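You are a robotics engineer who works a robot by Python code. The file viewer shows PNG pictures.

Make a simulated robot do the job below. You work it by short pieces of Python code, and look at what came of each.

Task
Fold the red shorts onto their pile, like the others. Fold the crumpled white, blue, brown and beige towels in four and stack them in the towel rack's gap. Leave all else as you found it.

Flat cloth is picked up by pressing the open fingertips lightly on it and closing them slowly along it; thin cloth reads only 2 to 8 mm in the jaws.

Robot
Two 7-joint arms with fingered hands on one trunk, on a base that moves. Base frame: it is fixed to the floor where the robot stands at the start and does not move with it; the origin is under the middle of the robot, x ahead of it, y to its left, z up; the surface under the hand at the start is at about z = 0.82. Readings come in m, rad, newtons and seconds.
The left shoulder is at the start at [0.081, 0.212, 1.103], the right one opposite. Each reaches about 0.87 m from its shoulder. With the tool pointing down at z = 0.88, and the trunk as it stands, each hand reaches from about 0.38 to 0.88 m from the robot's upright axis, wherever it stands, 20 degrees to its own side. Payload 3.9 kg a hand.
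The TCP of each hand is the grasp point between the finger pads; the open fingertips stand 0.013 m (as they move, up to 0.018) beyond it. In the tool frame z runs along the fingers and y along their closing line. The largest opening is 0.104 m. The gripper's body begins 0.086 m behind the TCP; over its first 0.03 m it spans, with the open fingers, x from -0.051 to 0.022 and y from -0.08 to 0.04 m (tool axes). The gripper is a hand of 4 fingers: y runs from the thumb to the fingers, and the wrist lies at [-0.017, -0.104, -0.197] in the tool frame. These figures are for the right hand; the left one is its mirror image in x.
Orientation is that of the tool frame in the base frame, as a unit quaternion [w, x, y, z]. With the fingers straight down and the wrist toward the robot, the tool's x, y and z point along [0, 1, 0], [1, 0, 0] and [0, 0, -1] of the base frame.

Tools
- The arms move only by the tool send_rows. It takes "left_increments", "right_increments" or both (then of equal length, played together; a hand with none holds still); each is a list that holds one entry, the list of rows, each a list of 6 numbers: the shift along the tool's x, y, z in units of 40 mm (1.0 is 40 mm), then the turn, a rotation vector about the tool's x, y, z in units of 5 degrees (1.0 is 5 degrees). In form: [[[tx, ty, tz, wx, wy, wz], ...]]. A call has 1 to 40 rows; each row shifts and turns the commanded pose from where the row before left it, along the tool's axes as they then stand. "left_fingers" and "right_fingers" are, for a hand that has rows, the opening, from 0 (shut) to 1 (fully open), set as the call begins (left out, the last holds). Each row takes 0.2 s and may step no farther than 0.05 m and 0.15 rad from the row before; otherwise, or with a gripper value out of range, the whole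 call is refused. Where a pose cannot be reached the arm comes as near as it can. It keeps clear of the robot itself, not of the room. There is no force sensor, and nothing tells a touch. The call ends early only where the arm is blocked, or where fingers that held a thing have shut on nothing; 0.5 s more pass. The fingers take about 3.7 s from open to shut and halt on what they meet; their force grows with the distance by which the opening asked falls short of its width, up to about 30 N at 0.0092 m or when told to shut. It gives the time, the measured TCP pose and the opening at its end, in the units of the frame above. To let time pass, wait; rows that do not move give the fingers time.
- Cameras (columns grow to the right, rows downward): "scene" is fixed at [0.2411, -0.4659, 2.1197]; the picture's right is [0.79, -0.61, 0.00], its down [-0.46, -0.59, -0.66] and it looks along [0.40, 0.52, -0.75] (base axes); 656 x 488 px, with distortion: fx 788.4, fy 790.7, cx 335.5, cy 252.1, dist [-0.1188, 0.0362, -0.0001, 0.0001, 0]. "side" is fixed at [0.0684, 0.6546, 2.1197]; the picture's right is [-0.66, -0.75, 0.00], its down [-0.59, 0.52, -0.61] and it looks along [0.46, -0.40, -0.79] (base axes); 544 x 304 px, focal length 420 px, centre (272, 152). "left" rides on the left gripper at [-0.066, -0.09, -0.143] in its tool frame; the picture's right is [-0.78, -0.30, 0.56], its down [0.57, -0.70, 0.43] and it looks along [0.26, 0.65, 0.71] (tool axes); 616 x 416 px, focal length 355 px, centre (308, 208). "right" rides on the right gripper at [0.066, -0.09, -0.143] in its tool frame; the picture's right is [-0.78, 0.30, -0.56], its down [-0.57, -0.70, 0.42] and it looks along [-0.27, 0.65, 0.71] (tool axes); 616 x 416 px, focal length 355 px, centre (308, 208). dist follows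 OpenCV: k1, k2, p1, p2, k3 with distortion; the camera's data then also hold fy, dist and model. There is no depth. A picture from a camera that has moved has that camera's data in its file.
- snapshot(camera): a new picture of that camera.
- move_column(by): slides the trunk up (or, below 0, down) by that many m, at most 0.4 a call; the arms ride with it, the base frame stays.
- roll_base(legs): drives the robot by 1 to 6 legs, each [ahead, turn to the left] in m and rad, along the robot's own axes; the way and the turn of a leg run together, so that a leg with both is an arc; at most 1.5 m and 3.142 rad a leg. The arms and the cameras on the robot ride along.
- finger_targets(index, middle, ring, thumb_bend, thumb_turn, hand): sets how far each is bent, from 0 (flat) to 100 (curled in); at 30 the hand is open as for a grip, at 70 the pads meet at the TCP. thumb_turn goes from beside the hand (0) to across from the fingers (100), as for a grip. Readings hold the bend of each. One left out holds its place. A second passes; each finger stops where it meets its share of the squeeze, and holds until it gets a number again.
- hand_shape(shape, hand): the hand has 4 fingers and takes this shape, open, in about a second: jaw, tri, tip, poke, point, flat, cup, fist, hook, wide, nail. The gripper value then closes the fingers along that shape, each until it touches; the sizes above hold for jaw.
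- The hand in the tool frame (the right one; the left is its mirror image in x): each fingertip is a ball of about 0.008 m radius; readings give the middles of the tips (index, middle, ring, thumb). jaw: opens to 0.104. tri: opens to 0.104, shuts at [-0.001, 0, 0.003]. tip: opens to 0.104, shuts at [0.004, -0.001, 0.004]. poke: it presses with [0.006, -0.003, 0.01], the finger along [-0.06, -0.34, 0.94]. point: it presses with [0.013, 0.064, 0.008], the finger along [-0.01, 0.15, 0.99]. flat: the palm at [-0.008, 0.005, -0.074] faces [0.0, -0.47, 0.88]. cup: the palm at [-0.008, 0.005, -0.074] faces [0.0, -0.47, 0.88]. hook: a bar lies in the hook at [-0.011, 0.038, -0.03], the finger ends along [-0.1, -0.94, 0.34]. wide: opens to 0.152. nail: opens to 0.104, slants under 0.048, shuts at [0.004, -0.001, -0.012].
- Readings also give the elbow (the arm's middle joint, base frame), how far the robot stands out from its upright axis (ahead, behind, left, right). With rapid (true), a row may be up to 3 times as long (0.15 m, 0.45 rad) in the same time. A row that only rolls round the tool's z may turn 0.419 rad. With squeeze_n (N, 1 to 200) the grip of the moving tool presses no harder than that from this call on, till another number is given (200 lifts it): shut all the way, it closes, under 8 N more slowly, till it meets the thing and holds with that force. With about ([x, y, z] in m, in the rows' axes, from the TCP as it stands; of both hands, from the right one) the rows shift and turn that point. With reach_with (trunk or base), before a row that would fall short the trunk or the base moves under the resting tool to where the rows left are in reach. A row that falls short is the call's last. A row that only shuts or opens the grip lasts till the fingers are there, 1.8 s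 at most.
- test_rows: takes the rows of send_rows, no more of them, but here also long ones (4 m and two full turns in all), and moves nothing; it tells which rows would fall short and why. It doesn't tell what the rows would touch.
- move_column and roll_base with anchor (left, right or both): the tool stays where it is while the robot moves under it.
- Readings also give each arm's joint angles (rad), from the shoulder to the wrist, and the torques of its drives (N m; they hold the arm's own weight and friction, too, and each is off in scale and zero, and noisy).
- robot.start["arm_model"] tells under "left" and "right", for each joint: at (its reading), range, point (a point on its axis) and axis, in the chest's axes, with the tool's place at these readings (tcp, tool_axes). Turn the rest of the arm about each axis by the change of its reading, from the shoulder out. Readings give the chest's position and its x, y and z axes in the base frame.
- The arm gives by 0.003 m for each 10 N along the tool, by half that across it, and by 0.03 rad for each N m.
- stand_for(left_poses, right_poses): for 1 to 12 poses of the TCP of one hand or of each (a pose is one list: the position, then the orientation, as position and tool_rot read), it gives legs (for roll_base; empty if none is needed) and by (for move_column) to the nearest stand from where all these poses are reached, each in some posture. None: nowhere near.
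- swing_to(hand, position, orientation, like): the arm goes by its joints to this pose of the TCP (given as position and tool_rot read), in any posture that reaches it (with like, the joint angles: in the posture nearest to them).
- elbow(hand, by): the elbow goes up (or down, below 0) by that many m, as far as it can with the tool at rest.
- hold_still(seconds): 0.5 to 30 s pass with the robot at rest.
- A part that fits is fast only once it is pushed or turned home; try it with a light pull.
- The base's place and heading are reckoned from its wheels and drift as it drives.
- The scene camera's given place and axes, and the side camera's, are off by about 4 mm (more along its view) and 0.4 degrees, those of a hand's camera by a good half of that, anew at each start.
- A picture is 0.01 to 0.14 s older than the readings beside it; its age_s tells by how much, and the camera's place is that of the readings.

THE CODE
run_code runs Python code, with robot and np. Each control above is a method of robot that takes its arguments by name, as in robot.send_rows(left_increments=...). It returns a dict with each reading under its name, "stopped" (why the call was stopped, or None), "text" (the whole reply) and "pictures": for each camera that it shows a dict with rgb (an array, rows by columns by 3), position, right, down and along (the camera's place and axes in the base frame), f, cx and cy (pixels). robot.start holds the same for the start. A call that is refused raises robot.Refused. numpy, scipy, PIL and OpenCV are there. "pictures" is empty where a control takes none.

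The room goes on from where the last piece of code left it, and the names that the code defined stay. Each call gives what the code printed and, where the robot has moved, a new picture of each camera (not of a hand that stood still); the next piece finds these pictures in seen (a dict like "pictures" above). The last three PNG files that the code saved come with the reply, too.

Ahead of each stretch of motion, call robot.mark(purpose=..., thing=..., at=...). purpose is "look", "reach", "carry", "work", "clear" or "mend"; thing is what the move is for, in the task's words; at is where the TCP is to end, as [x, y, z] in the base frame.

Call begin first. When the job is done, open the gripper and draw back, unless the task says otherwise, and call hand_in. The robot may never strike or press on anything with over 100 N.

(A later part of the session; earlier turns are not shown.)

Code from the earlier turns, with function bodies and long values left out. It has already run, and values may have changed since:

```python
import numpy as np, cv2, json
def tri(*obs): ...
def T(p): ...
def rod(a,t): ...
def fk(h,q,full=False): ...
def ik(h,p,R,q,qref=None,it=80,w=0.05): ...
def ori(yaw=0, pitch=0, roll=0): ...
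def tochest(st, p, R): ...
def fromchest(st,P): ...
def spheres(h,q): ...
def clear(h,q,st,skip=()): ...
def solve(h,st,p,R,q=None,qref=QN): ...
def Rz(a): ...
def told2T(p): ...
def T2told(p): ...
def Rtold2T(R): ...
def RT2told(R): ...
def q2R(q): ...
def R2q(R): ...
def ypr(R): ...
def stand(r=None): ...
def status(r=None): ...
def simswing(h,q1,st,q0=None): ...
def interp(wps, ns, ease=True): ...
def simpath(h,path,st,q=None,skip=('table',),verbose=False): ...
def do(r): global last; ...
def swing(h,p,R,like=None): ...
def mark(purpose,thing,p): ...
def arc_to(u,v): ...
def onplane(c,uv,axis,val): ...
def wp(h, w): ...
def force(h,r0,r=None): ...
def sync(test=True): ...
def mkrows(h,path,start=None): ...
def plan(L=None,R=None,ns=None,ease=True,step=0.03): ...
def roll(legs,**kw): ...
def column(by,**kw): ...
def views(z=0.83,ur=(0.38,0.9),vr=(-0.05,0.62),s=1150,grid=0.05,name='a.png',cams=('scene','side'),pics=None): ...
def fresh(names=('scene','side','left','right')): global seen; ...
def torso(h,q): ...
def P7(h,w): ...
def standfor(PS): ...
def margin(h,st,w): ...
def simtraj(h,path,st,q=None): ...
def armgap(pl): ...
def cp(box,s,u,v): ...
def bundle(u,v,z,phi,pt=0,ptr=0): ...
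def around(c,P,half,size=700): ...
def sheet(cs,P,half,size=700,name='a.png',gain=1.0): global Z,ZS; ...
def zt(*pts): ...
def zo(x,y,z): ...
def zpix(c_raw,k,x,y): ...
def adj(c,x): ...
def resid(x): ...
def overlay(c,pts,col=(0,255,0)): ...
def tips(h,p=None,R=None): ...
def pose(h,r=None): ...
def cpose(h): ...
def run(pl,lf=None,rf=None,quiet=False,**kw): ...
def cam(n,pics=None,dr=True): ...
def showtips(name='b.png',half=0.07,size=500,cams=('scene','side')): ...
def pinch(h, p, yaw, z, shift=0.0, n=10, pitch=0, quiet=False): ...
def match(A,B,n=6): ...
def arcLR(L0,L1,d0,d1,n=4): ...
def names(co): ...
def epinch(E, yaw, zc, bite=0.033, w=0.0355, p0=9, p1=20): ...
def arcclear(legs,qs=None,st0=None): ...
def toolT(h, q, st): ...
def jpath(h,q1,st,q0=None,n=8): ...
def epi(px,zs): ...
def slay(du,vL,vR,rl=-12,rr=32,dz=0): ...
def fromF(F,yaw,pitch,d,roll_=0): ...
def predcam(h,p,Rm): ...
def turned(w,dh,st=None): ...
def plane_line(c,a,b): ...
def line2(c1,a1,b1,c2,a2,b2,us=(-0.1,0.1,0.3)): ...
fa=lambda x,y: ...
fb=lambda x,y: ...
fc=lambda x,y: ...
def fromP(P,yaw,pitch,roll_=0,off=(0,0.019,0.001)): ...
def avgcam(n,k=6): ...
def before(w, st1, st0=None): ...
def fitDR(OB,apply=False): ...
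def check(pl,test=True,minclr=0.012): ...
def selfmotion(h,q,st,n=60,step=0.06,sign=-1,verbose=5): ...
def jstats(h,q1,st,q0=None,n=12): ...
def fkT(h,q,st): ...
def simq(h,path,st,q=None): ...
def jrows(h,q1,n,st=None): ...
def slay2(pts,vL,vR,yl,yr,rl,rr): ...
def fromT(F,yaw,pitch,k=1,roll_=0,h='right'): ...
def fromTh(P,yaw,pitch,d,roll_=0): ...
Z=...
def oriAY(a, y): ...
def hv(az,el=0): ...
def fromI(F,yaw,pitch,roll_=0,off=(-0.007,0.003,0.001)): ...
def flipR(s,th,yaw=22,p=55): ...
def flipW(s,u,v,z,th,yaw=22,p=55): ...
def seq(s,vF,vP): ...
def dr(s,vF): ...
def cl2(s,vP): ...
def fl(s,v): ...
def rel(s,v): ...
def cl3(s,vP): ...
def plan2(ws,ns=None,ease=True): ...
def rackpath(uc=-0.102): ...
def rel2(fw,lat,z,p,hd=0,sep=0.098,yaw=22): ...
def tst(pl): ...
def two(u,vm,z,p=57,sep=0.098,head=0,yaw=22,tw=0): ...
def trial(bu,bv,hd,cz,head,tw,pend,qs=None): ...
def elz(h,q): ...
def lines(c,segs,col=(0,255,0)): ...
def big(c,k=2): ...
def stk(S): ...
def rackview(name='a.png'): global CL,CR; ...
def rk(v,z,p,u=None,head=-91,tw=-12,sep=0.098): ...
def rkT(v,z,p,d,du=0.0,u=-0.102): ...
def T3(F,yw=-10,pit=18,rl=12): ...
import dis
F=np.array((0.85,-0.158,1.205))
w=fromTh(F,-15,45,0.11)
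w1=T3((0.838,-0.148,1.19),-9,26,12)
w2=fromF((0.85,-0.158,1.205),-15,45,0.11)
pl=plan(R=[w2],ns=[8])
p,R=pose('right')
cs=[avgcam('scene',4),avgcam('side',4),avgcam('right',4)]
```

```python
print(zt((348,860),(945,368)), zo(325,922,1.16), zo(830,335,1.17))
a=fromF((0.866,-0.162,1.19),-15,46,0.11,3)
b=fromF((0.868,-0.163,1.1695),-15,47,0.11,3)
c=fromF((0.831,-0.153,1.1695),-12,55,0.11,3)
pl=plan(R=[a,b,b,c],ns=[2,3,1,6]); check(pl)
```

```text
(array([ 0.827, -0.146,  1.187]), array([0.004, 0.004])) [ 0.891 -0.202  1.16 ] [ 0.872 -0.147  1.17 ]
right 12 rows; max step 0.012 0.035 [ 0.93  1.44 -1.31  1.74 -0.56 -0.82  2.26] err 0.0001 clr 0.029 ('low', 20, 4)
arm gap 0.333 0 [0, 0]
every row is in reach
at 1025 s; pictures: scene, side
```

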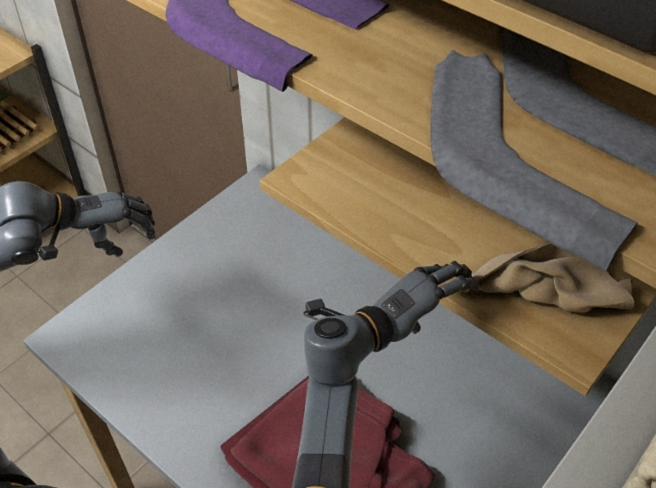

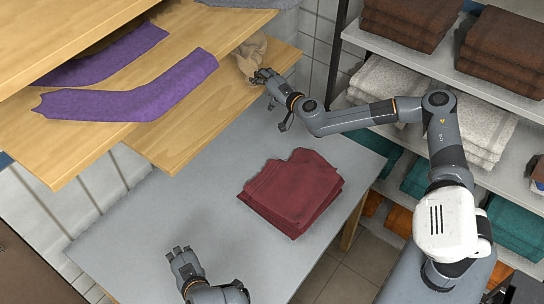

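```python
print([j['range'] for j in robot.start['arm_model']['right']['joints']] if 'joints' in robot.start['arm_model']['right'] else robot.start['arm_model']['right'].keys())
mark('work','beige towel',c[:3])
r=run(pl)
print(tips('right'))
fresh()
cs=[avgcam('scene',4),avgcam('side',4),avgcam('right',4)]
sheet(cs,(0.83,-0.16,1.168),0.07,600,'a.png',1.4)
```

```text
dict_keys(['at', 'range', 'point', 'axis', 'slides', 'tcp', 'tool_axes'])
t 1027.7 stopped None
  right [ 0.797 -0.145  1.13 ] err [-0.3  0.5  3.7] ypr [-11.8  55.4   2.9] w 0.0932 bend [33, 32, 32, 35] q [ 0.9  1.4 -1.3  1.7 -0.6 -0.8  2.3] clr 0.053 low
[[ 0.833 -0.14   1.176]
 [ 0.83  -0.163  1.175]
 [ 0.823 -0.185  1.176]
 [ 0.767 -0.139  1.082]]
at 1028 s; pictures: scene, right, side, a.png
```

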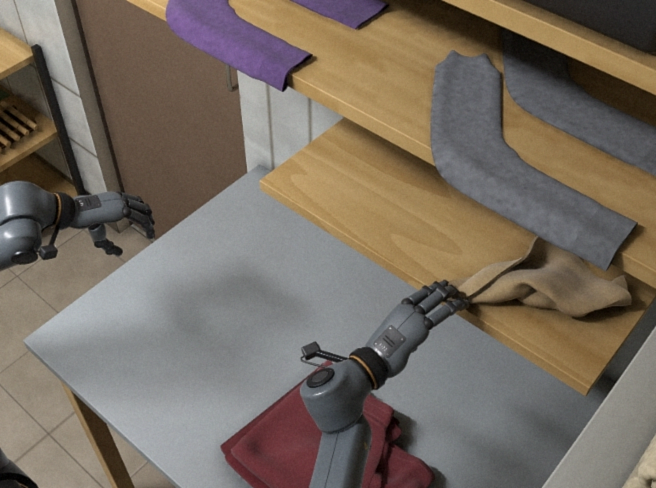

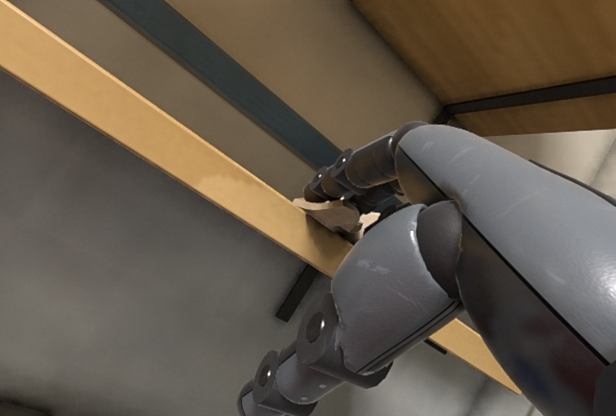

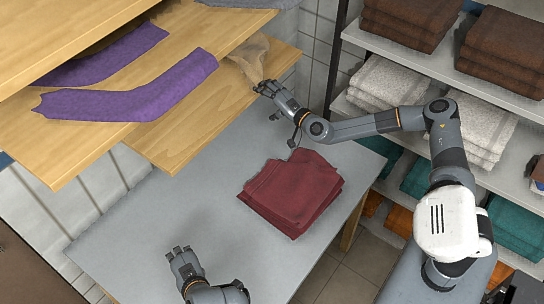

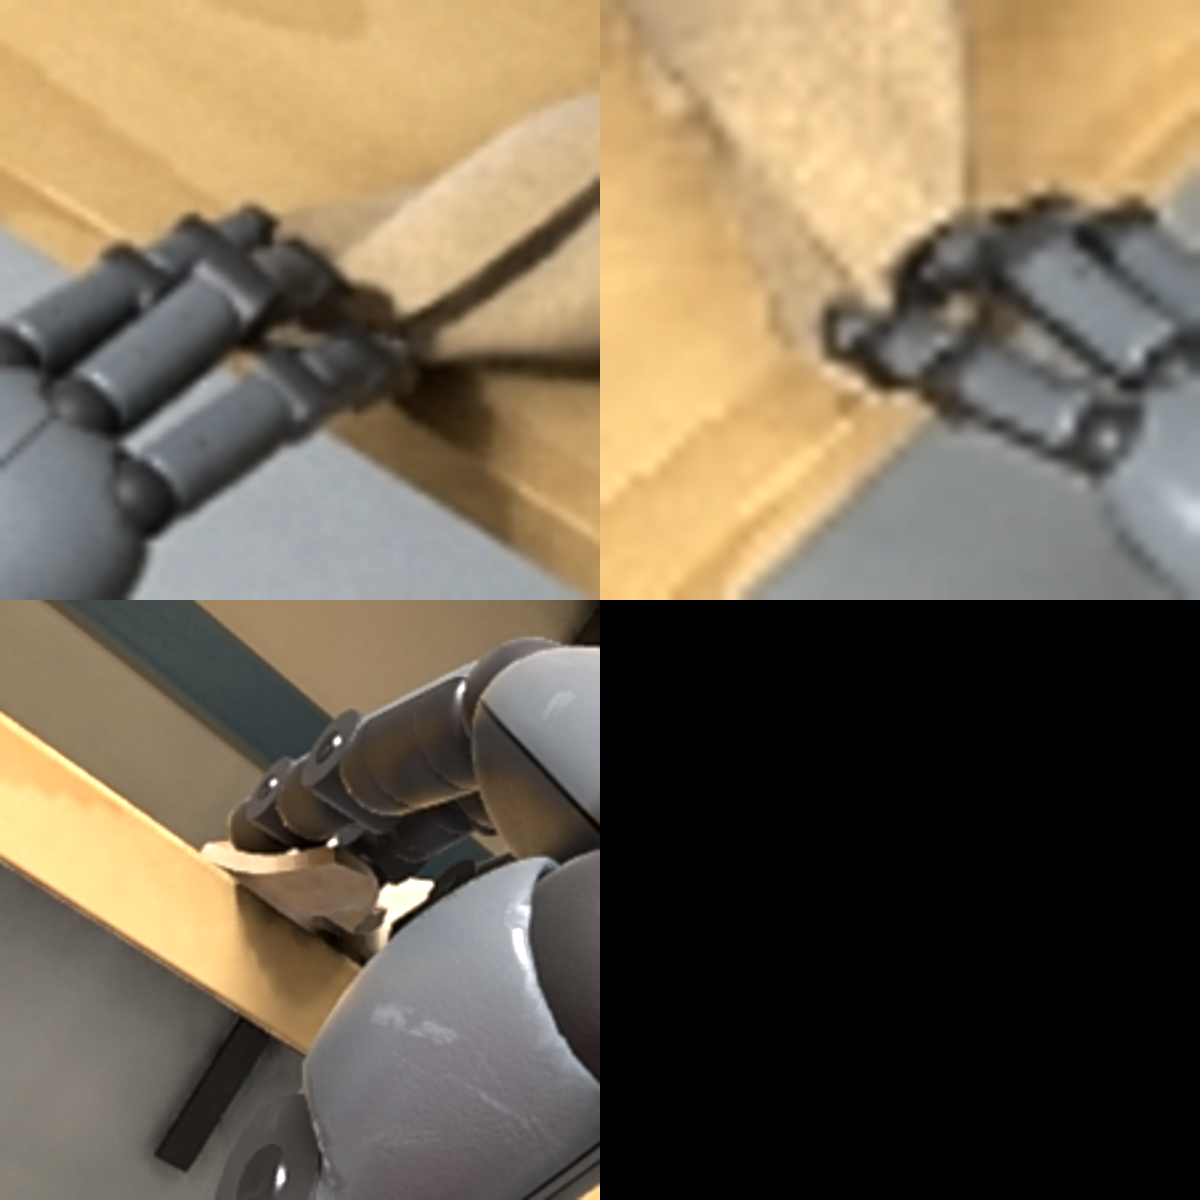

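```python
print(robot.start['arm_model']['right']['range'])
print(zt((335,852),(237,365)), zt((335,852),(1040,355)), zt((335,852),(1000,330)))
for z in (1.165,1.17,1.175,1.18): print(z, zo(335,852,z), zo(237,365,z))
c3=Z[2]
for u in (0.785,0.795,0.805,0.815):
    d=np.array(c3['along'])*c3['f']+np.array(c3['right'])*(335-c3['cx'])+np.array(c3['down'])*(252-c3['cy'])
    t=(u-c3['position'][0])/d[0]; print(u, c3['position']+t*d)
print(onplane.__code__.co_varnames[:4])
for px in [(10,722),(200,860),(360,965)]:
    print(onplane(Z[2],(px[0],px[1]-600),np.array([0.823,0,0]),np.array([1.,0,0])) if False else '')
```

```text
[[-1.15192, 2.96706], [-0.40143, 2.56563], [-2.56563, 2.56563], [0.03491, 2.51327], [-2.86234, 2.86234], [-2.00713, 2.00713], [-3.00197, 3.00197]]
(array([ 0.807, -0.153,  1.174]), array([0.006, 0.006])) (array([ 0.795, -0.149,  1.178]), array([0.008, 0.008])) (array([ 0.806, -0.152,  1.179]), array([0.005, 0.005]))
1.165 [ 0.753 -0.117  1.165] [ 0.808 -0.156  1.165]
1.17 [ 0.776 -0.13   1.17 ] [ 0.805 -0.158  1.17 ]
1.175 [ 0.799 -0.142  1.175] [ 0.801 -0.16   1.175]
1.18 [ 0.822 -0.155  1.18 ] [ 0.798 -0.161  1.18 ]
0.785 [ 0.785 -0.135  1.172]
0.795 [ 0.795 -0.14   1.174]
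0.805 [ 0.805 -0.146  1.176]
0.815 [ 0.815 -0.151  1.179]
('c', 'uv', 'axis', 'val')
at 1028 s; pictures: none, as the robot has not moved
```

```python
d=0.091
a=fromF((0.832,-0.153,1.192),-12,55,0.105,3)
a2=fromF((0.850,-0.160,1.192),-13,55,0.093,3)
b=fromF((0.853,-0.162,1.172),-13,55,d,3)
c=fromF((0.831,-0.153,1.1715),-12,56,d,3)
mark('work','beige towel',c[:3])
pl=plan(R=[a],ns=[2],ease=False); r=run(pl,quiet=True)
pl=plan(R=[a2,b,b,c],ns=[4,3,1,4],ease=False); r=run(pl,rf=0.493)
print(tips('right'))
p,R=pose('right'); print((tips('right')-p)@R)
fresh()
cs=[avgcam('scene',4),avgcam('side',4),avgcam('right',4)]
sheet(cs,(0.83,-0.16,1.168),0.07,600,'a.png',1.4)
```

```text
t 1031.8 stopped None
  right [ 0.803 -0.147  1.141] err [0.3 0.4 4.5] ypr [-12.   56.3   3. ] w 0.0749 bend [41, 39, 41, 42] q [ 0.9  1.4 -1.3  1.7 -0.6 -0.8  2.3] clr 0.053 low
[[ 0.833 -0.142  1.176]
 [ 0.83  -0.163  1.179]
 [ 0.822 -0.185  1.177]
 [ 0.781 -0.141  1.101]]
[[ 0.01   0.045  0.004]
 [-0.011  0.048  0.003]
 [-0.034  0.046  0.   ]
 [ 0.    -0.046  0.003]]
at 1032 s; pictures: scene, right, side, a.png
```

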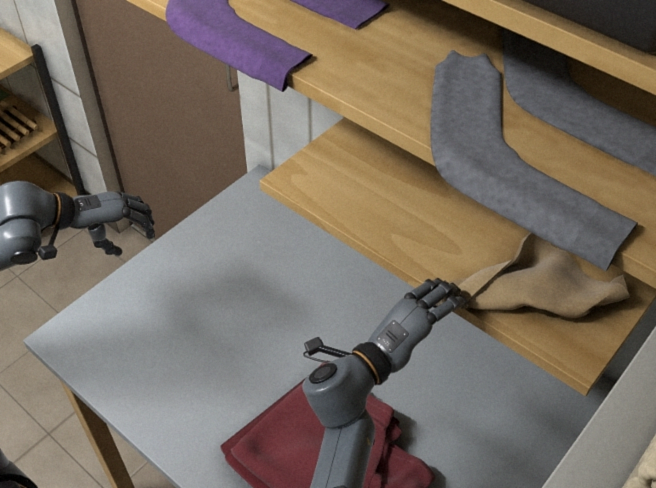

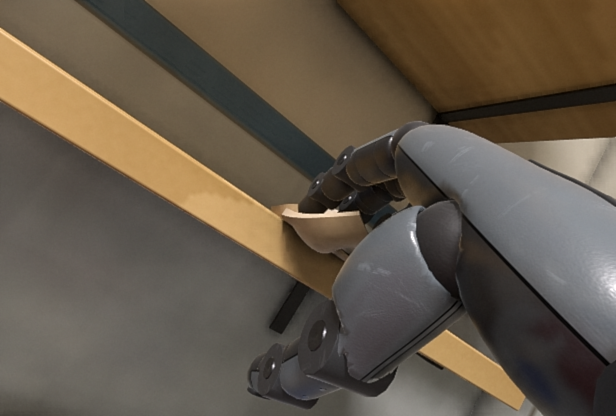

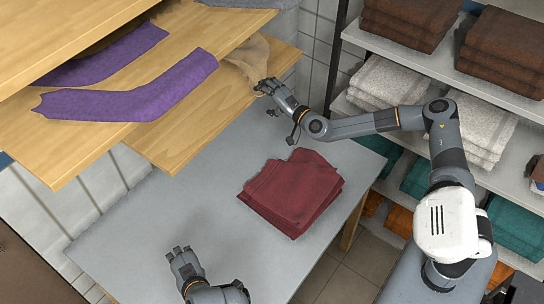

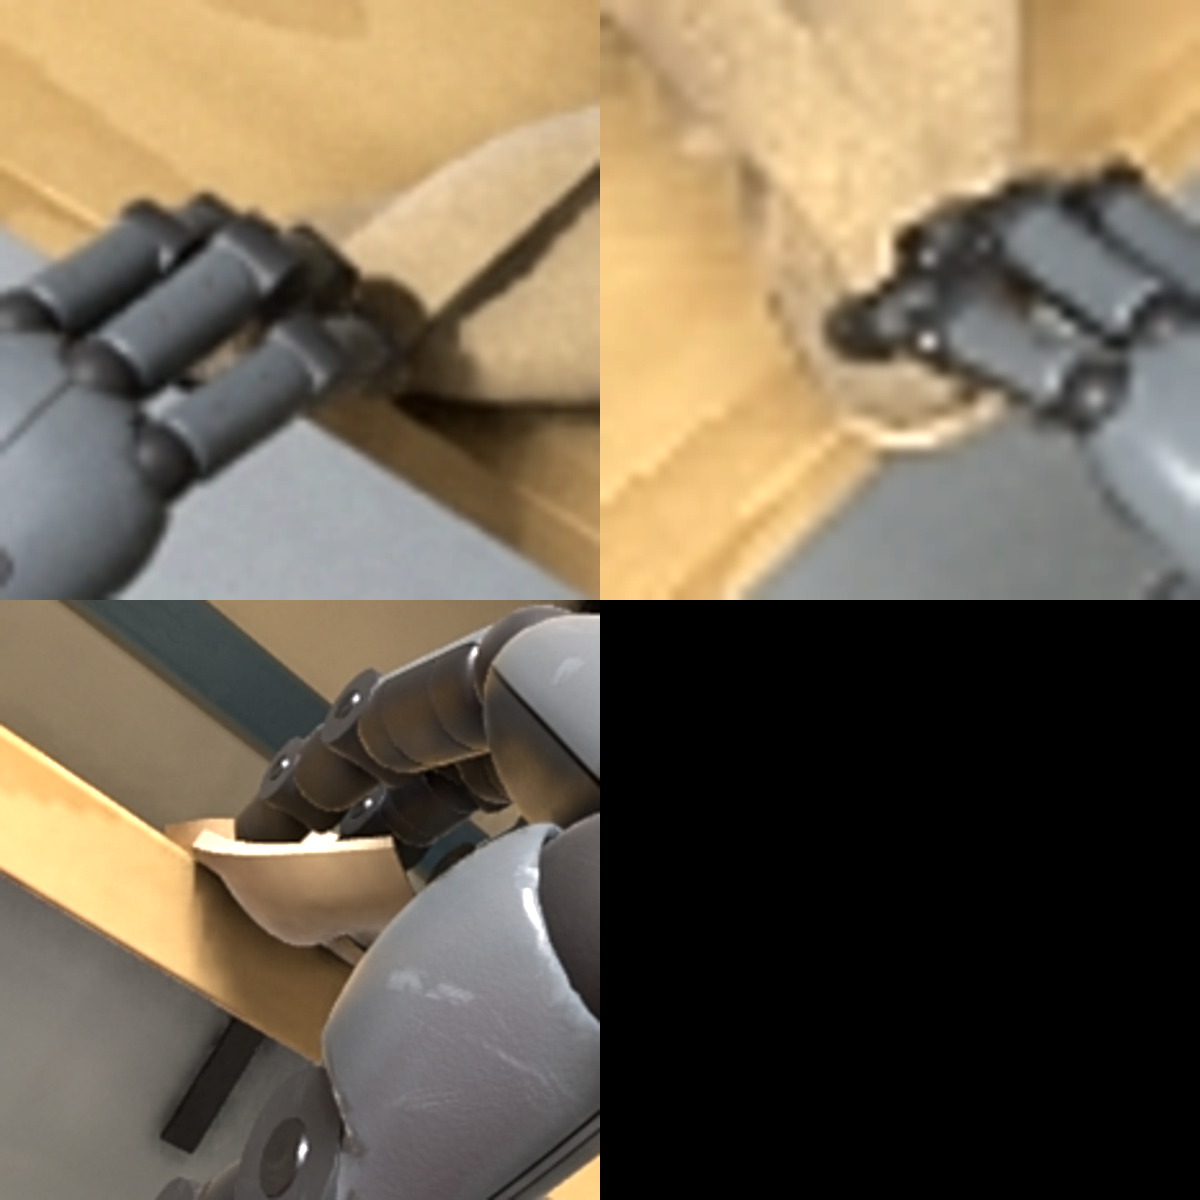

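```python
print(zt((390,843),(170,395)), zt((390,843),(1050,320)))
yw=-12
def thv(u,d,p): return -0.152+(d-0.02)*np.cos(np.radians(p))*np.sin(np.radians(12))
ws=[fromTh((u,thv(u,d,p),z),yw,p,d,2) for u,z,p,d in ((0.787,1.116,57,0.086),(0.803,1.133,58,0.070),(0.810,1.159,58,0.044),(0.816,1.179,56,0.02),(0.816,1.179,56,0.02))]
pl=plan(R=ws,ns=[2,3,5,5,2],ease=False); check(pl,test=False)
mark('reach','beige towel',ws[-1][:3])
r=run(pl,rf=0.0)
print(tips('right'))
p,R=pose('right'); print((tips('right')-p)@R)
fresh()
cs=[avgcam('scene',4),avgcam('side',4),avgcam('right',4)]
sheet(cs,(0.83,-0.16,1.18),0.07,600,'a.png',1.4)
```

```text
(array([ 0.786, -0.149,  1.179]), array([0.005, 0.005])) (array([ 0.794, -0.155,  1.186]), array([0.005, 0.005]))
right 17 rows; max step 0.010 0.014 [ 1.03  1.44 -1.28  1.71 -0.42 -0.76  2.13] err 0.0001 clr 0.054 ('low', 22, 4)
arm gap 0.333 11 [0, 0]
t 1036.3 stopped None
  right [ 0.819 -0.153  1.189] err [-0.7  0.   0.3] ypr [-12.   55.9   2. ] w 0.014 bend [69, 48, 64, 67] q [ 1.   1.4 -1.3  1.7 -0.4 -0.8  2.1] clr 0.06 low
[[ 0.826 -0.147  1.19 ]
 [ 0.841 -0.169  1.217]
 [ 0.823 -0.186  1.201]
 [ 0.816 -0.154  1.181]]
[[ 0.007  0.004  0.004]
 [-0.011  0.037  0.004]
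 [-0.031  0.016  0.   ]
 [-0.002 -0.008  0.002]]
at 1037 s; pictures: scene, right, side, a.png
```

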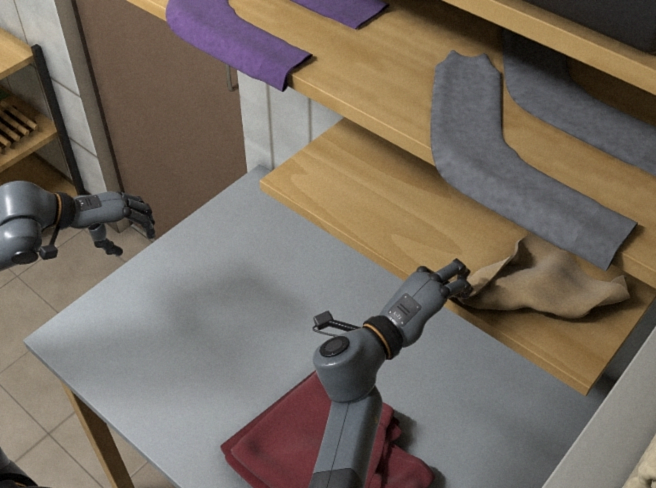

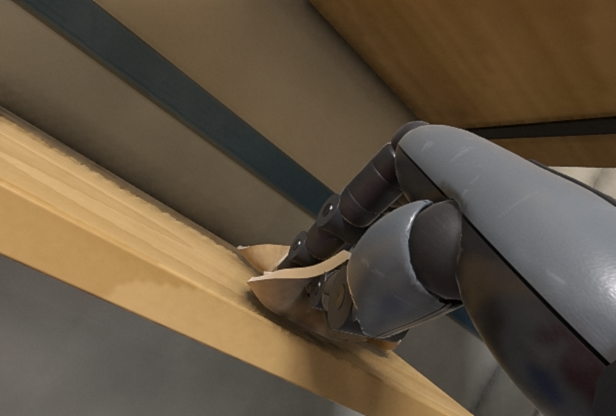

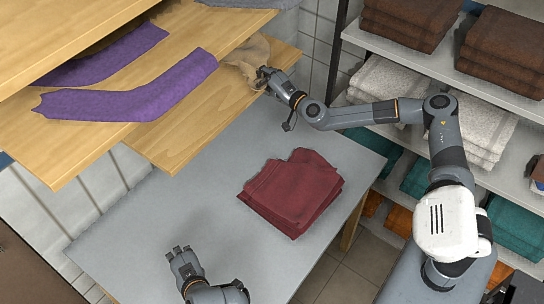

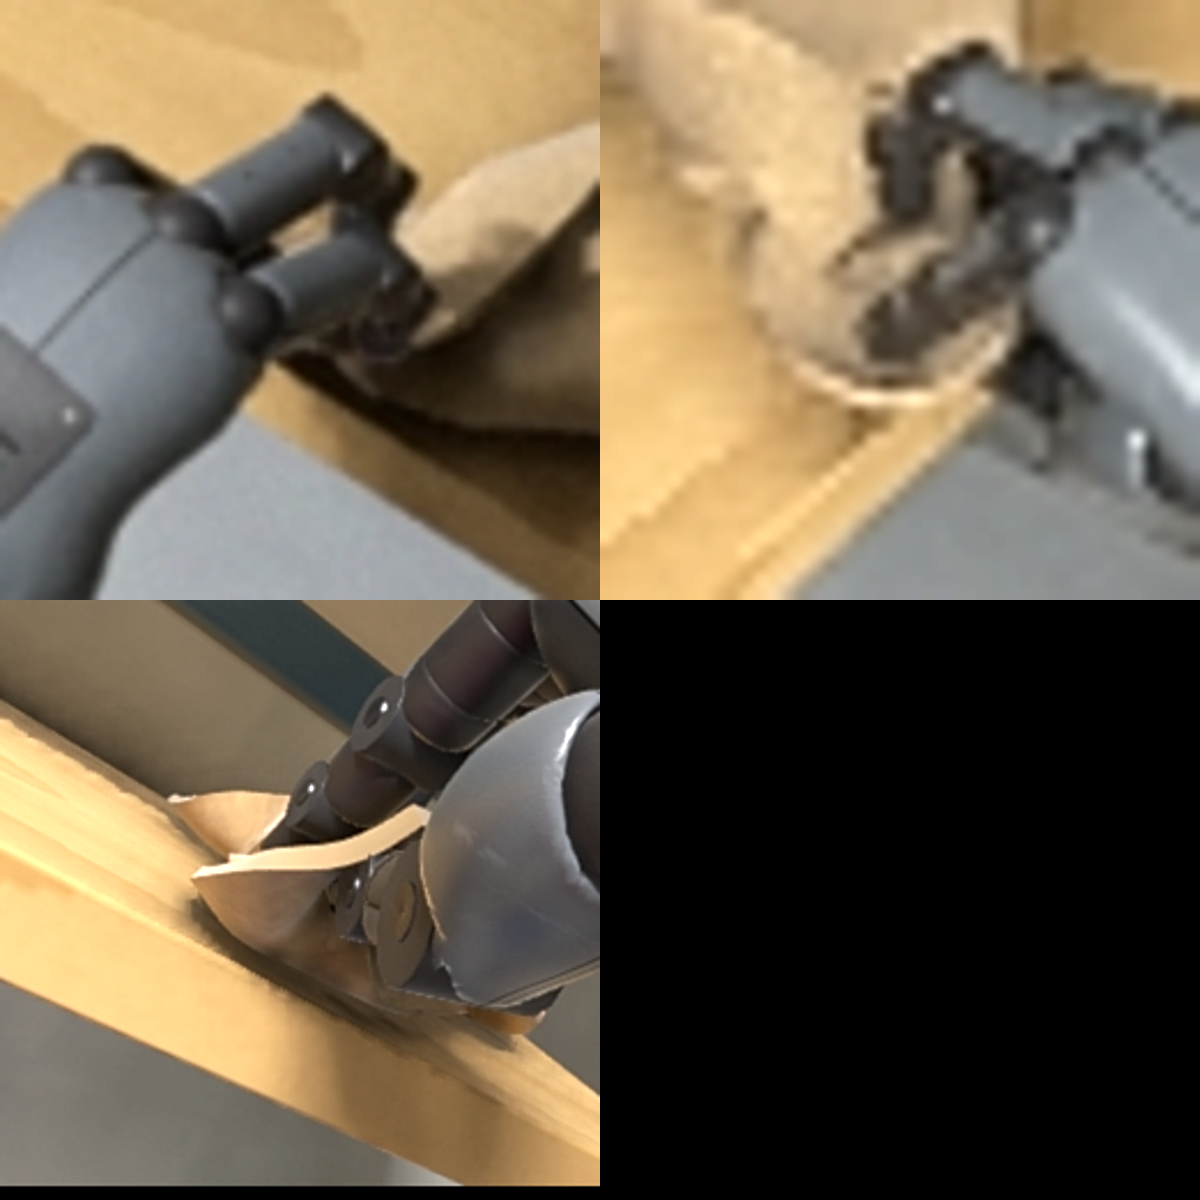

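```python
w=(0.805,-0.150,1.20,-12,52,1)
pl=plan(R=[w],ns=[6]); 
mark('carry','beige towel',w[:3])
r=run(pl,rf=0.0)
p,R=pose('right'); print((tips('right')-p)@R)
fresh()
cs=[avgcam('scene',4),avgcam('side',4),avgcam('right',4)]
sheet(cs,(0.88,-0.2,1.18),0.16,600,'a.png',1.3)
```

```text
t 1038.7 stopped None
  right [ 0.805 -0.15   1.2  ] err [-0.4  0.1  0.3] ypr [-12.   52.    0.9] w 0.0066 bend [71, 55, 66, 73] q [ 1.1  1.5 -1.3  1.8 -0.2 -0.8  2. ] clr 0.08 low
[[ 0.008  0.001  0.004]
 [-0.011  0.028  0.004]
 [-0.031  0.013 -0.001]
 [-0.009  0.007 -0.003]]
at 1039 s; pictures: scene, right, side, a.png
```

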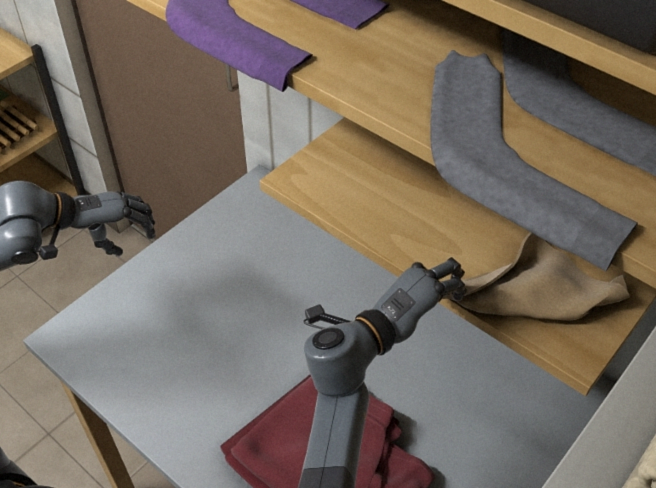

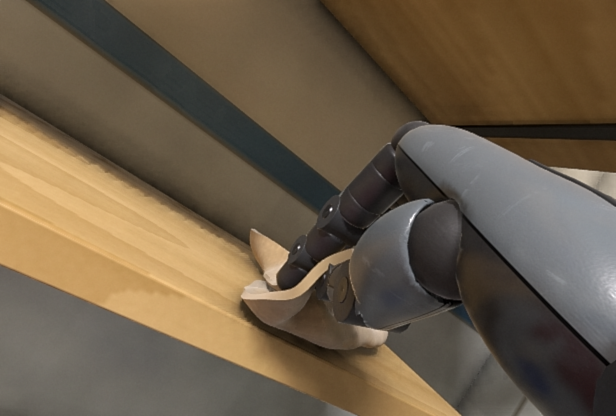

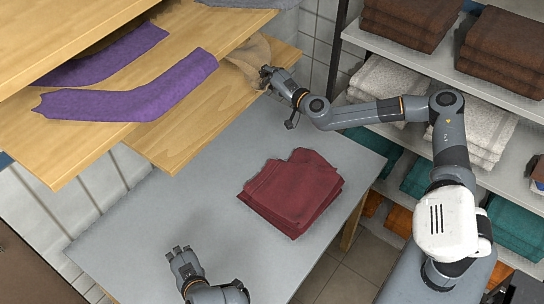

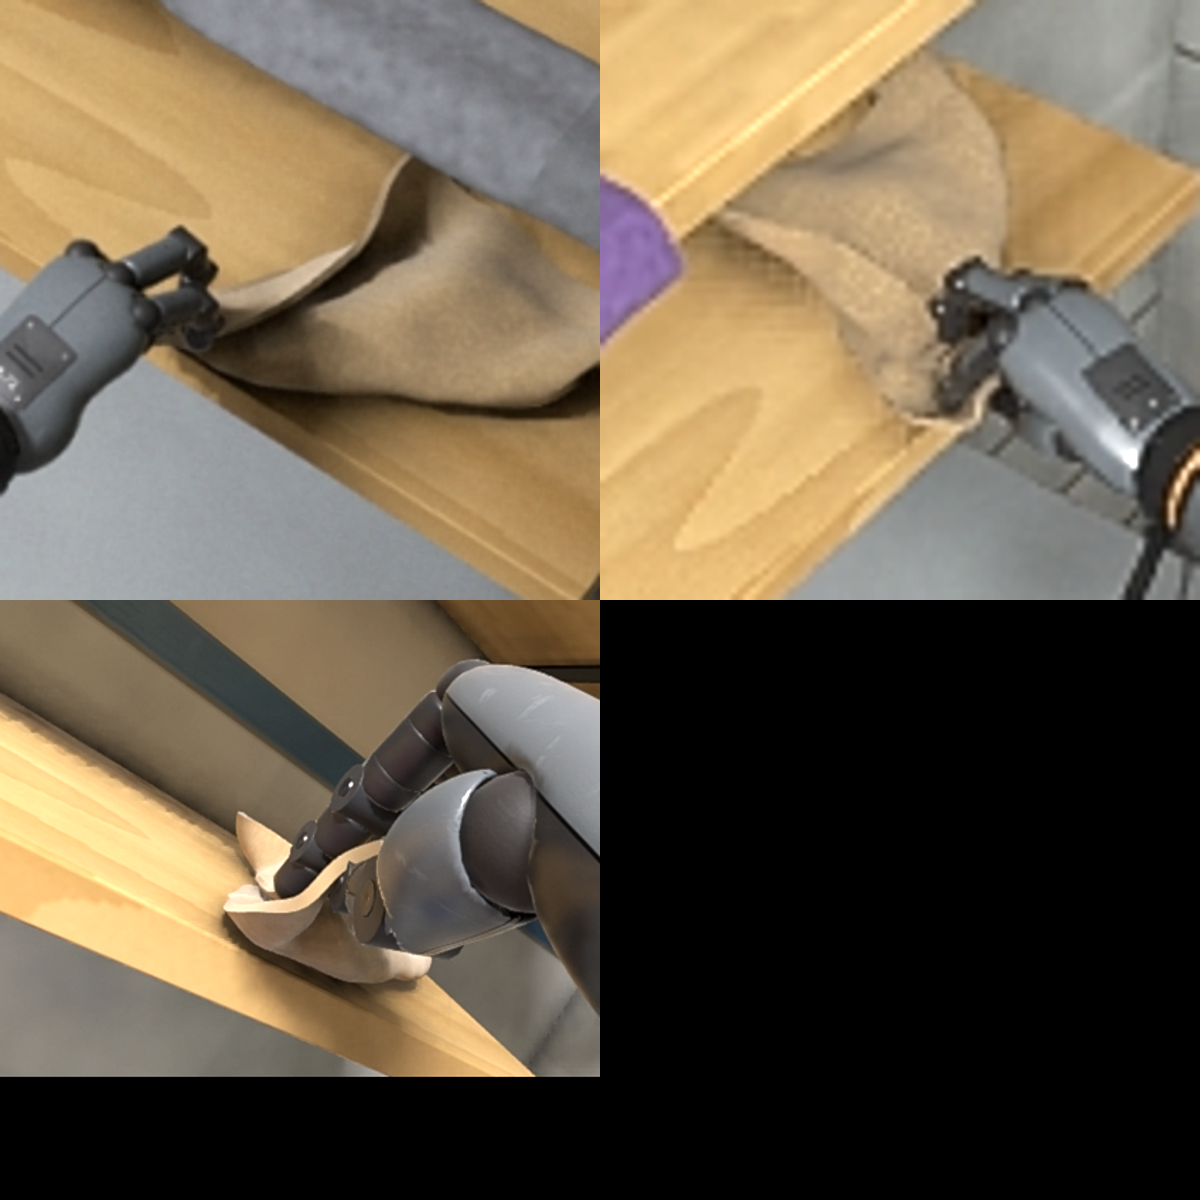

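```python
cs=[avgcam('scene',6),avgcam('side',6),avgcam('right',6)]
sheet(cs,(0.92,-0.24,1.18),0.19,700,'a.png',1.3)
sheet(cs,(0.87,-0.18,1.19),0.09,600,'b.png',1.4)
```

```text
at 1039 s; pictures: a.png, b.png
```

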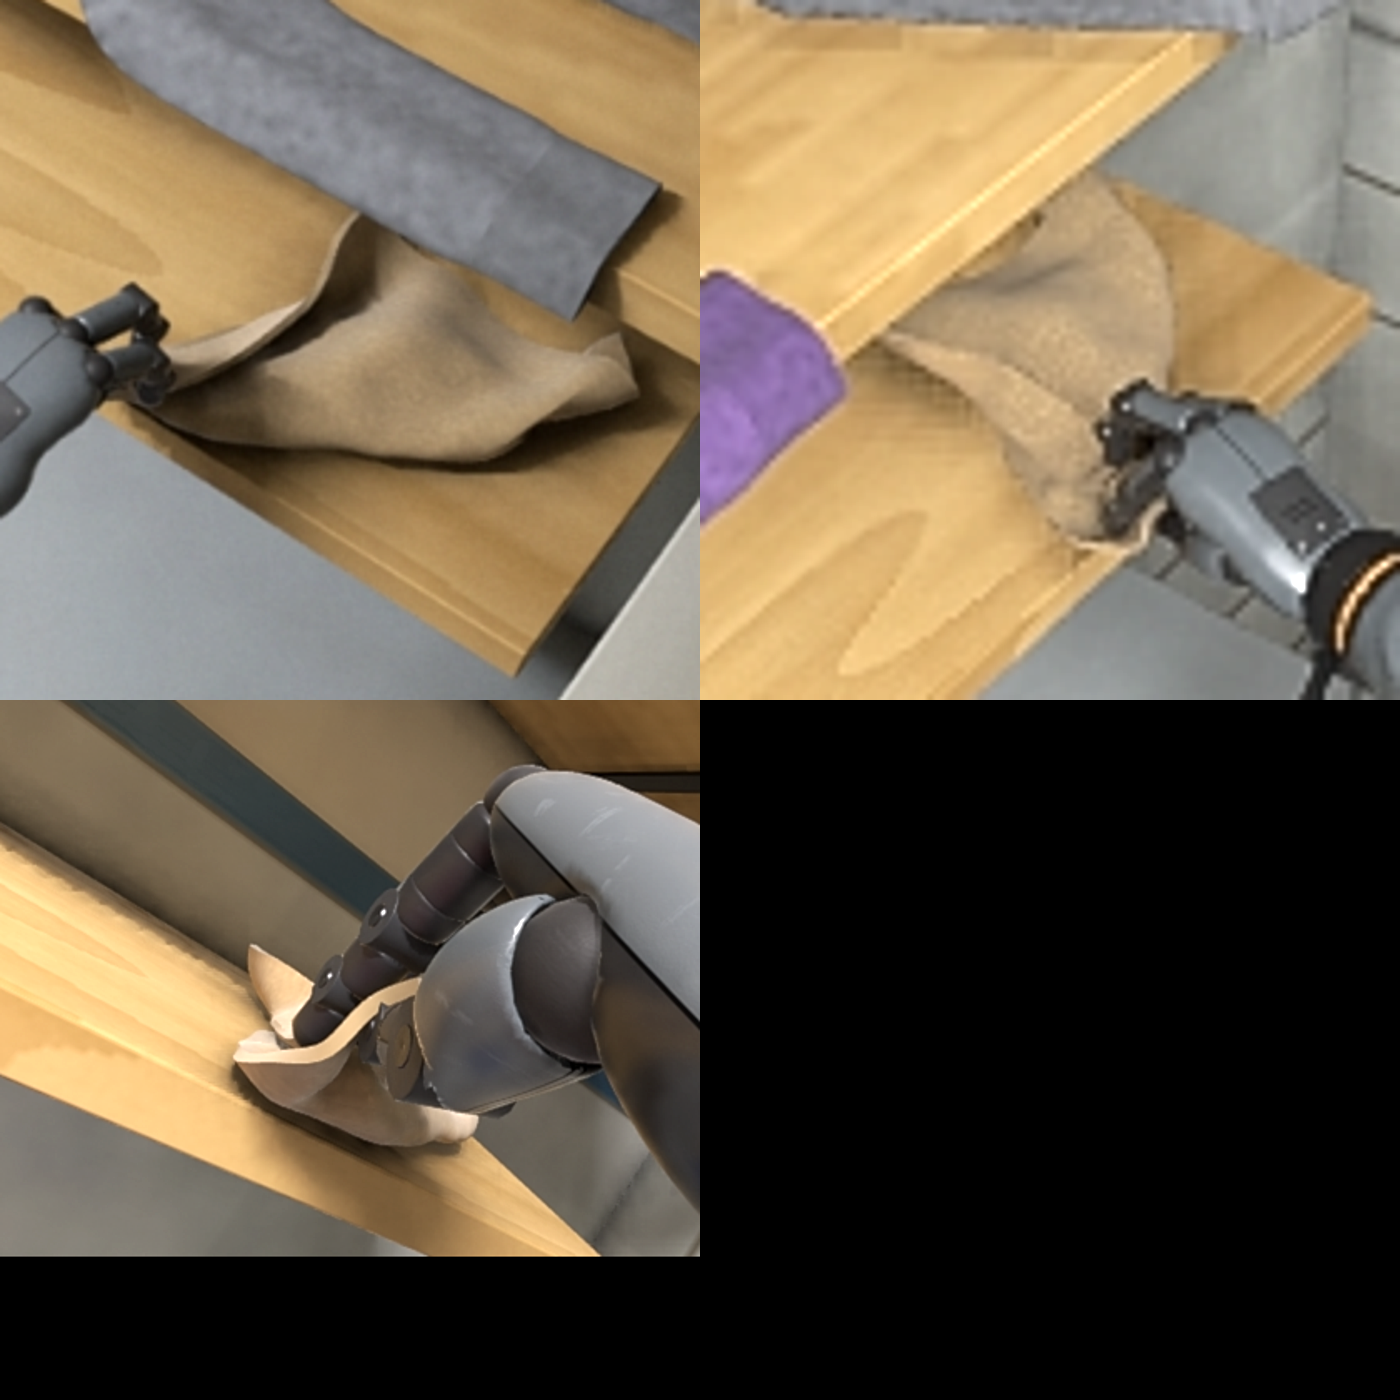

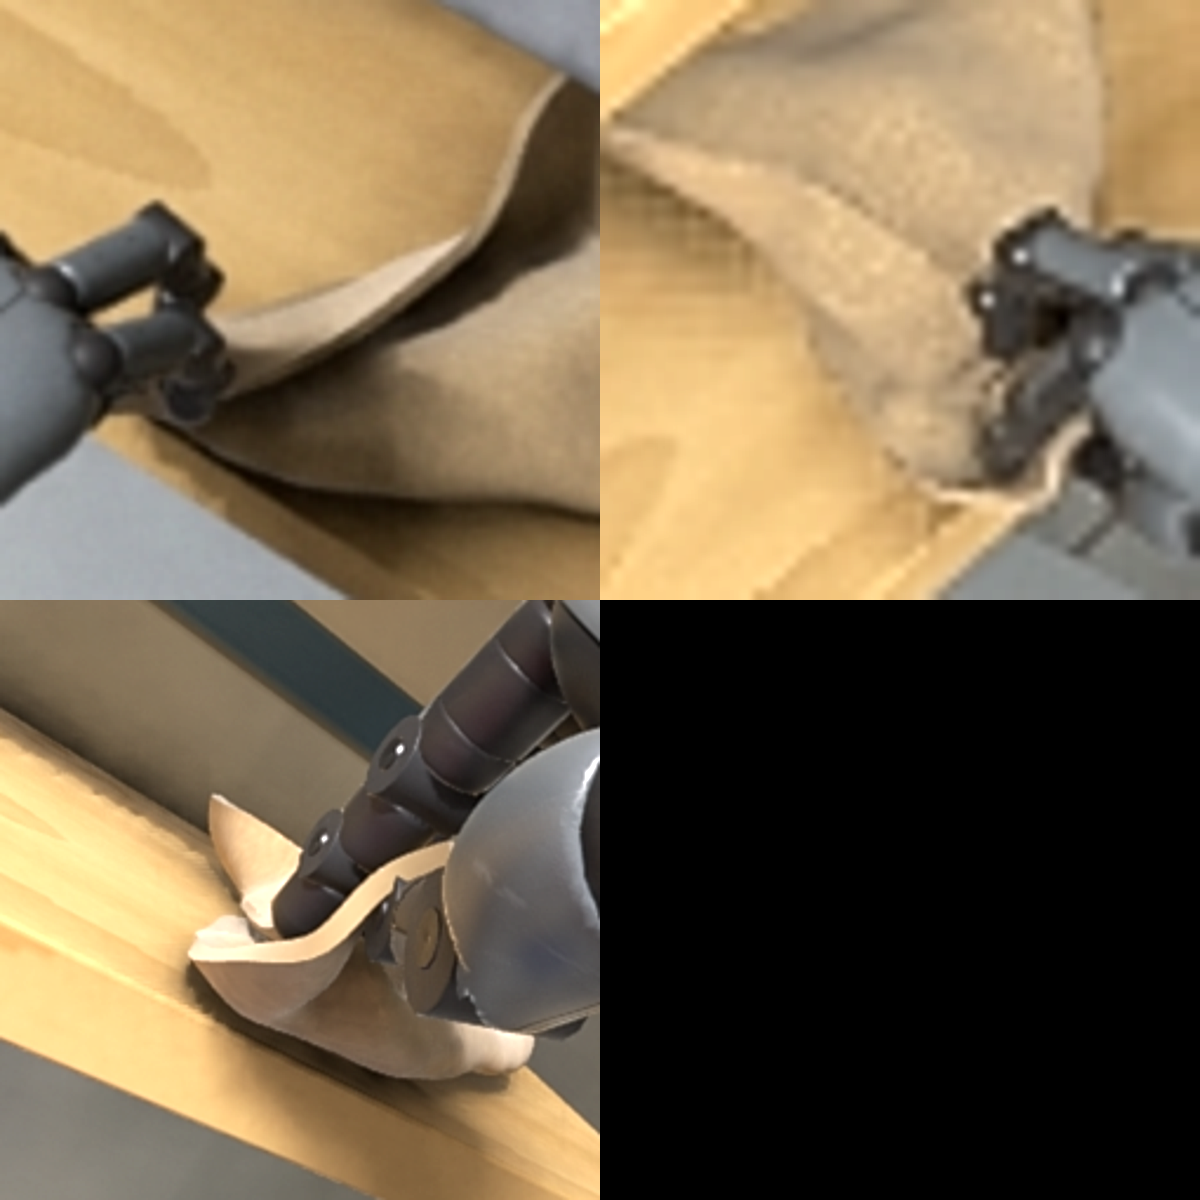

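```python
print(zt((555,80),(610,130)), zt((555,80),(215,798)))
ws=[(0.785,-0.10,1.215,-8,48,0),(0.745,-0.02,1.235,-5,42,0)]
pl=plan(R=ws,ns=[4,5]); check(pl,test=False)
mark('carry','beige towel',(0.62,0.10,1.25))
r=run(pl)
p,R=pose('right'); print((tips('right')-p)@R)
fresh()
cs=[avgcam('scene',4),avgcam('side',4),avgcam('right',4)]
sheet(cs,(0.84,-0.12,1.18),0.2,600,'a.png',1.3)
```

```text
(array([ 0.998, -0.19 ,  1.191]), array([0.001, 0.001])) (array([ 0.999, -0.19 ,  1.192]), array([0.001, 0.001]))
right 9 rows; max step 0.022 0.029 [ 1.29  1.47 -1.3   2.15  0.21 -1.02  1.66] err 0.0002 clr 0.084 ('low', 22, 0)
arm gap 0.313 8 [21, 21]
t 1041.7 stopped None
  right [ 0.745 -0.02   1.235] err [-0.5  0.1  0.2] ypr [-4.9 41.9  0.3] w 0.0059 bend [72, 55, 67, 72] q [ 1.3  1.5 -1.3  2.2  0.2 -1.   1.7] clr 0.121 sock
[[ 0.007 -0.002  0.002]
 [-0.011  0.028  0.004]
 [-0.029  0.011  0.   ]
 [-0.008  0.008 -0.004]]
at 1042 s; pictures: scene, right, side, a.png
```

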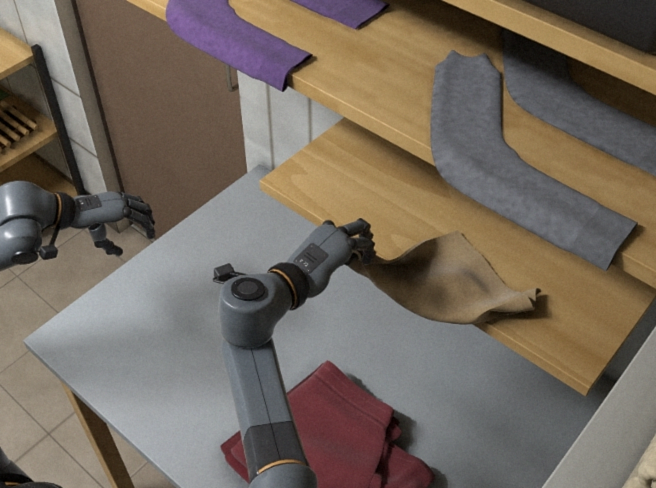

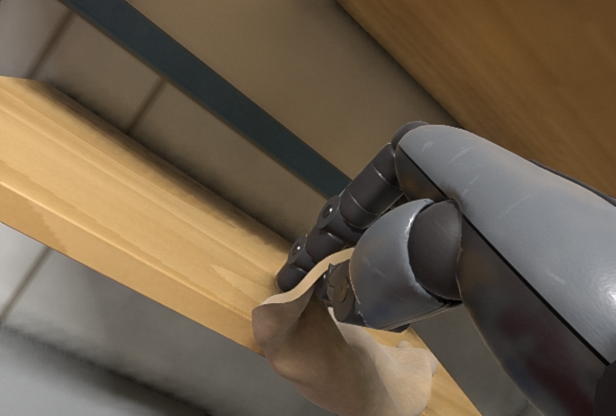

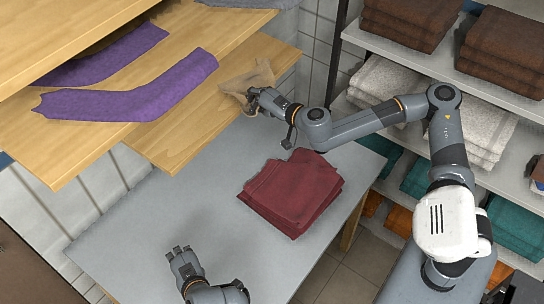

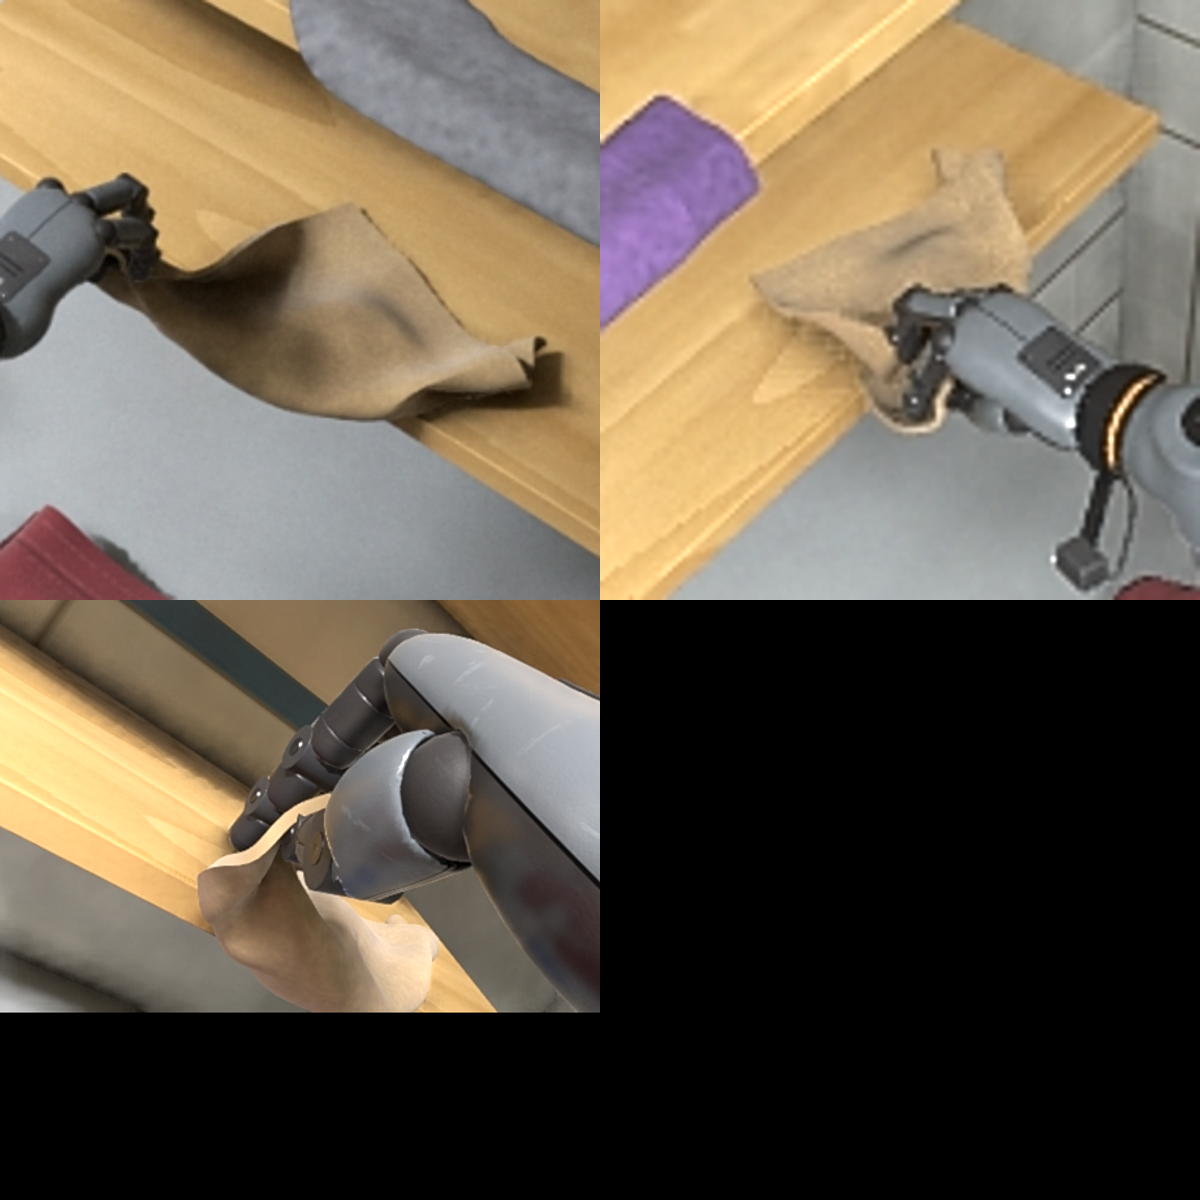

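```python
cs=[avgcam('scene',10),avgcam('side',10),avgcam('right',10)]
sheet(cs,(0.775,-0.05,1.21),0.07,700,'a.png',1.7)
sheet(cs,(0.88,-0.22,1.17),0.11,600,'b.png',1.5)
```

```text
at 1042 s; pictures: a.png, b.png
```

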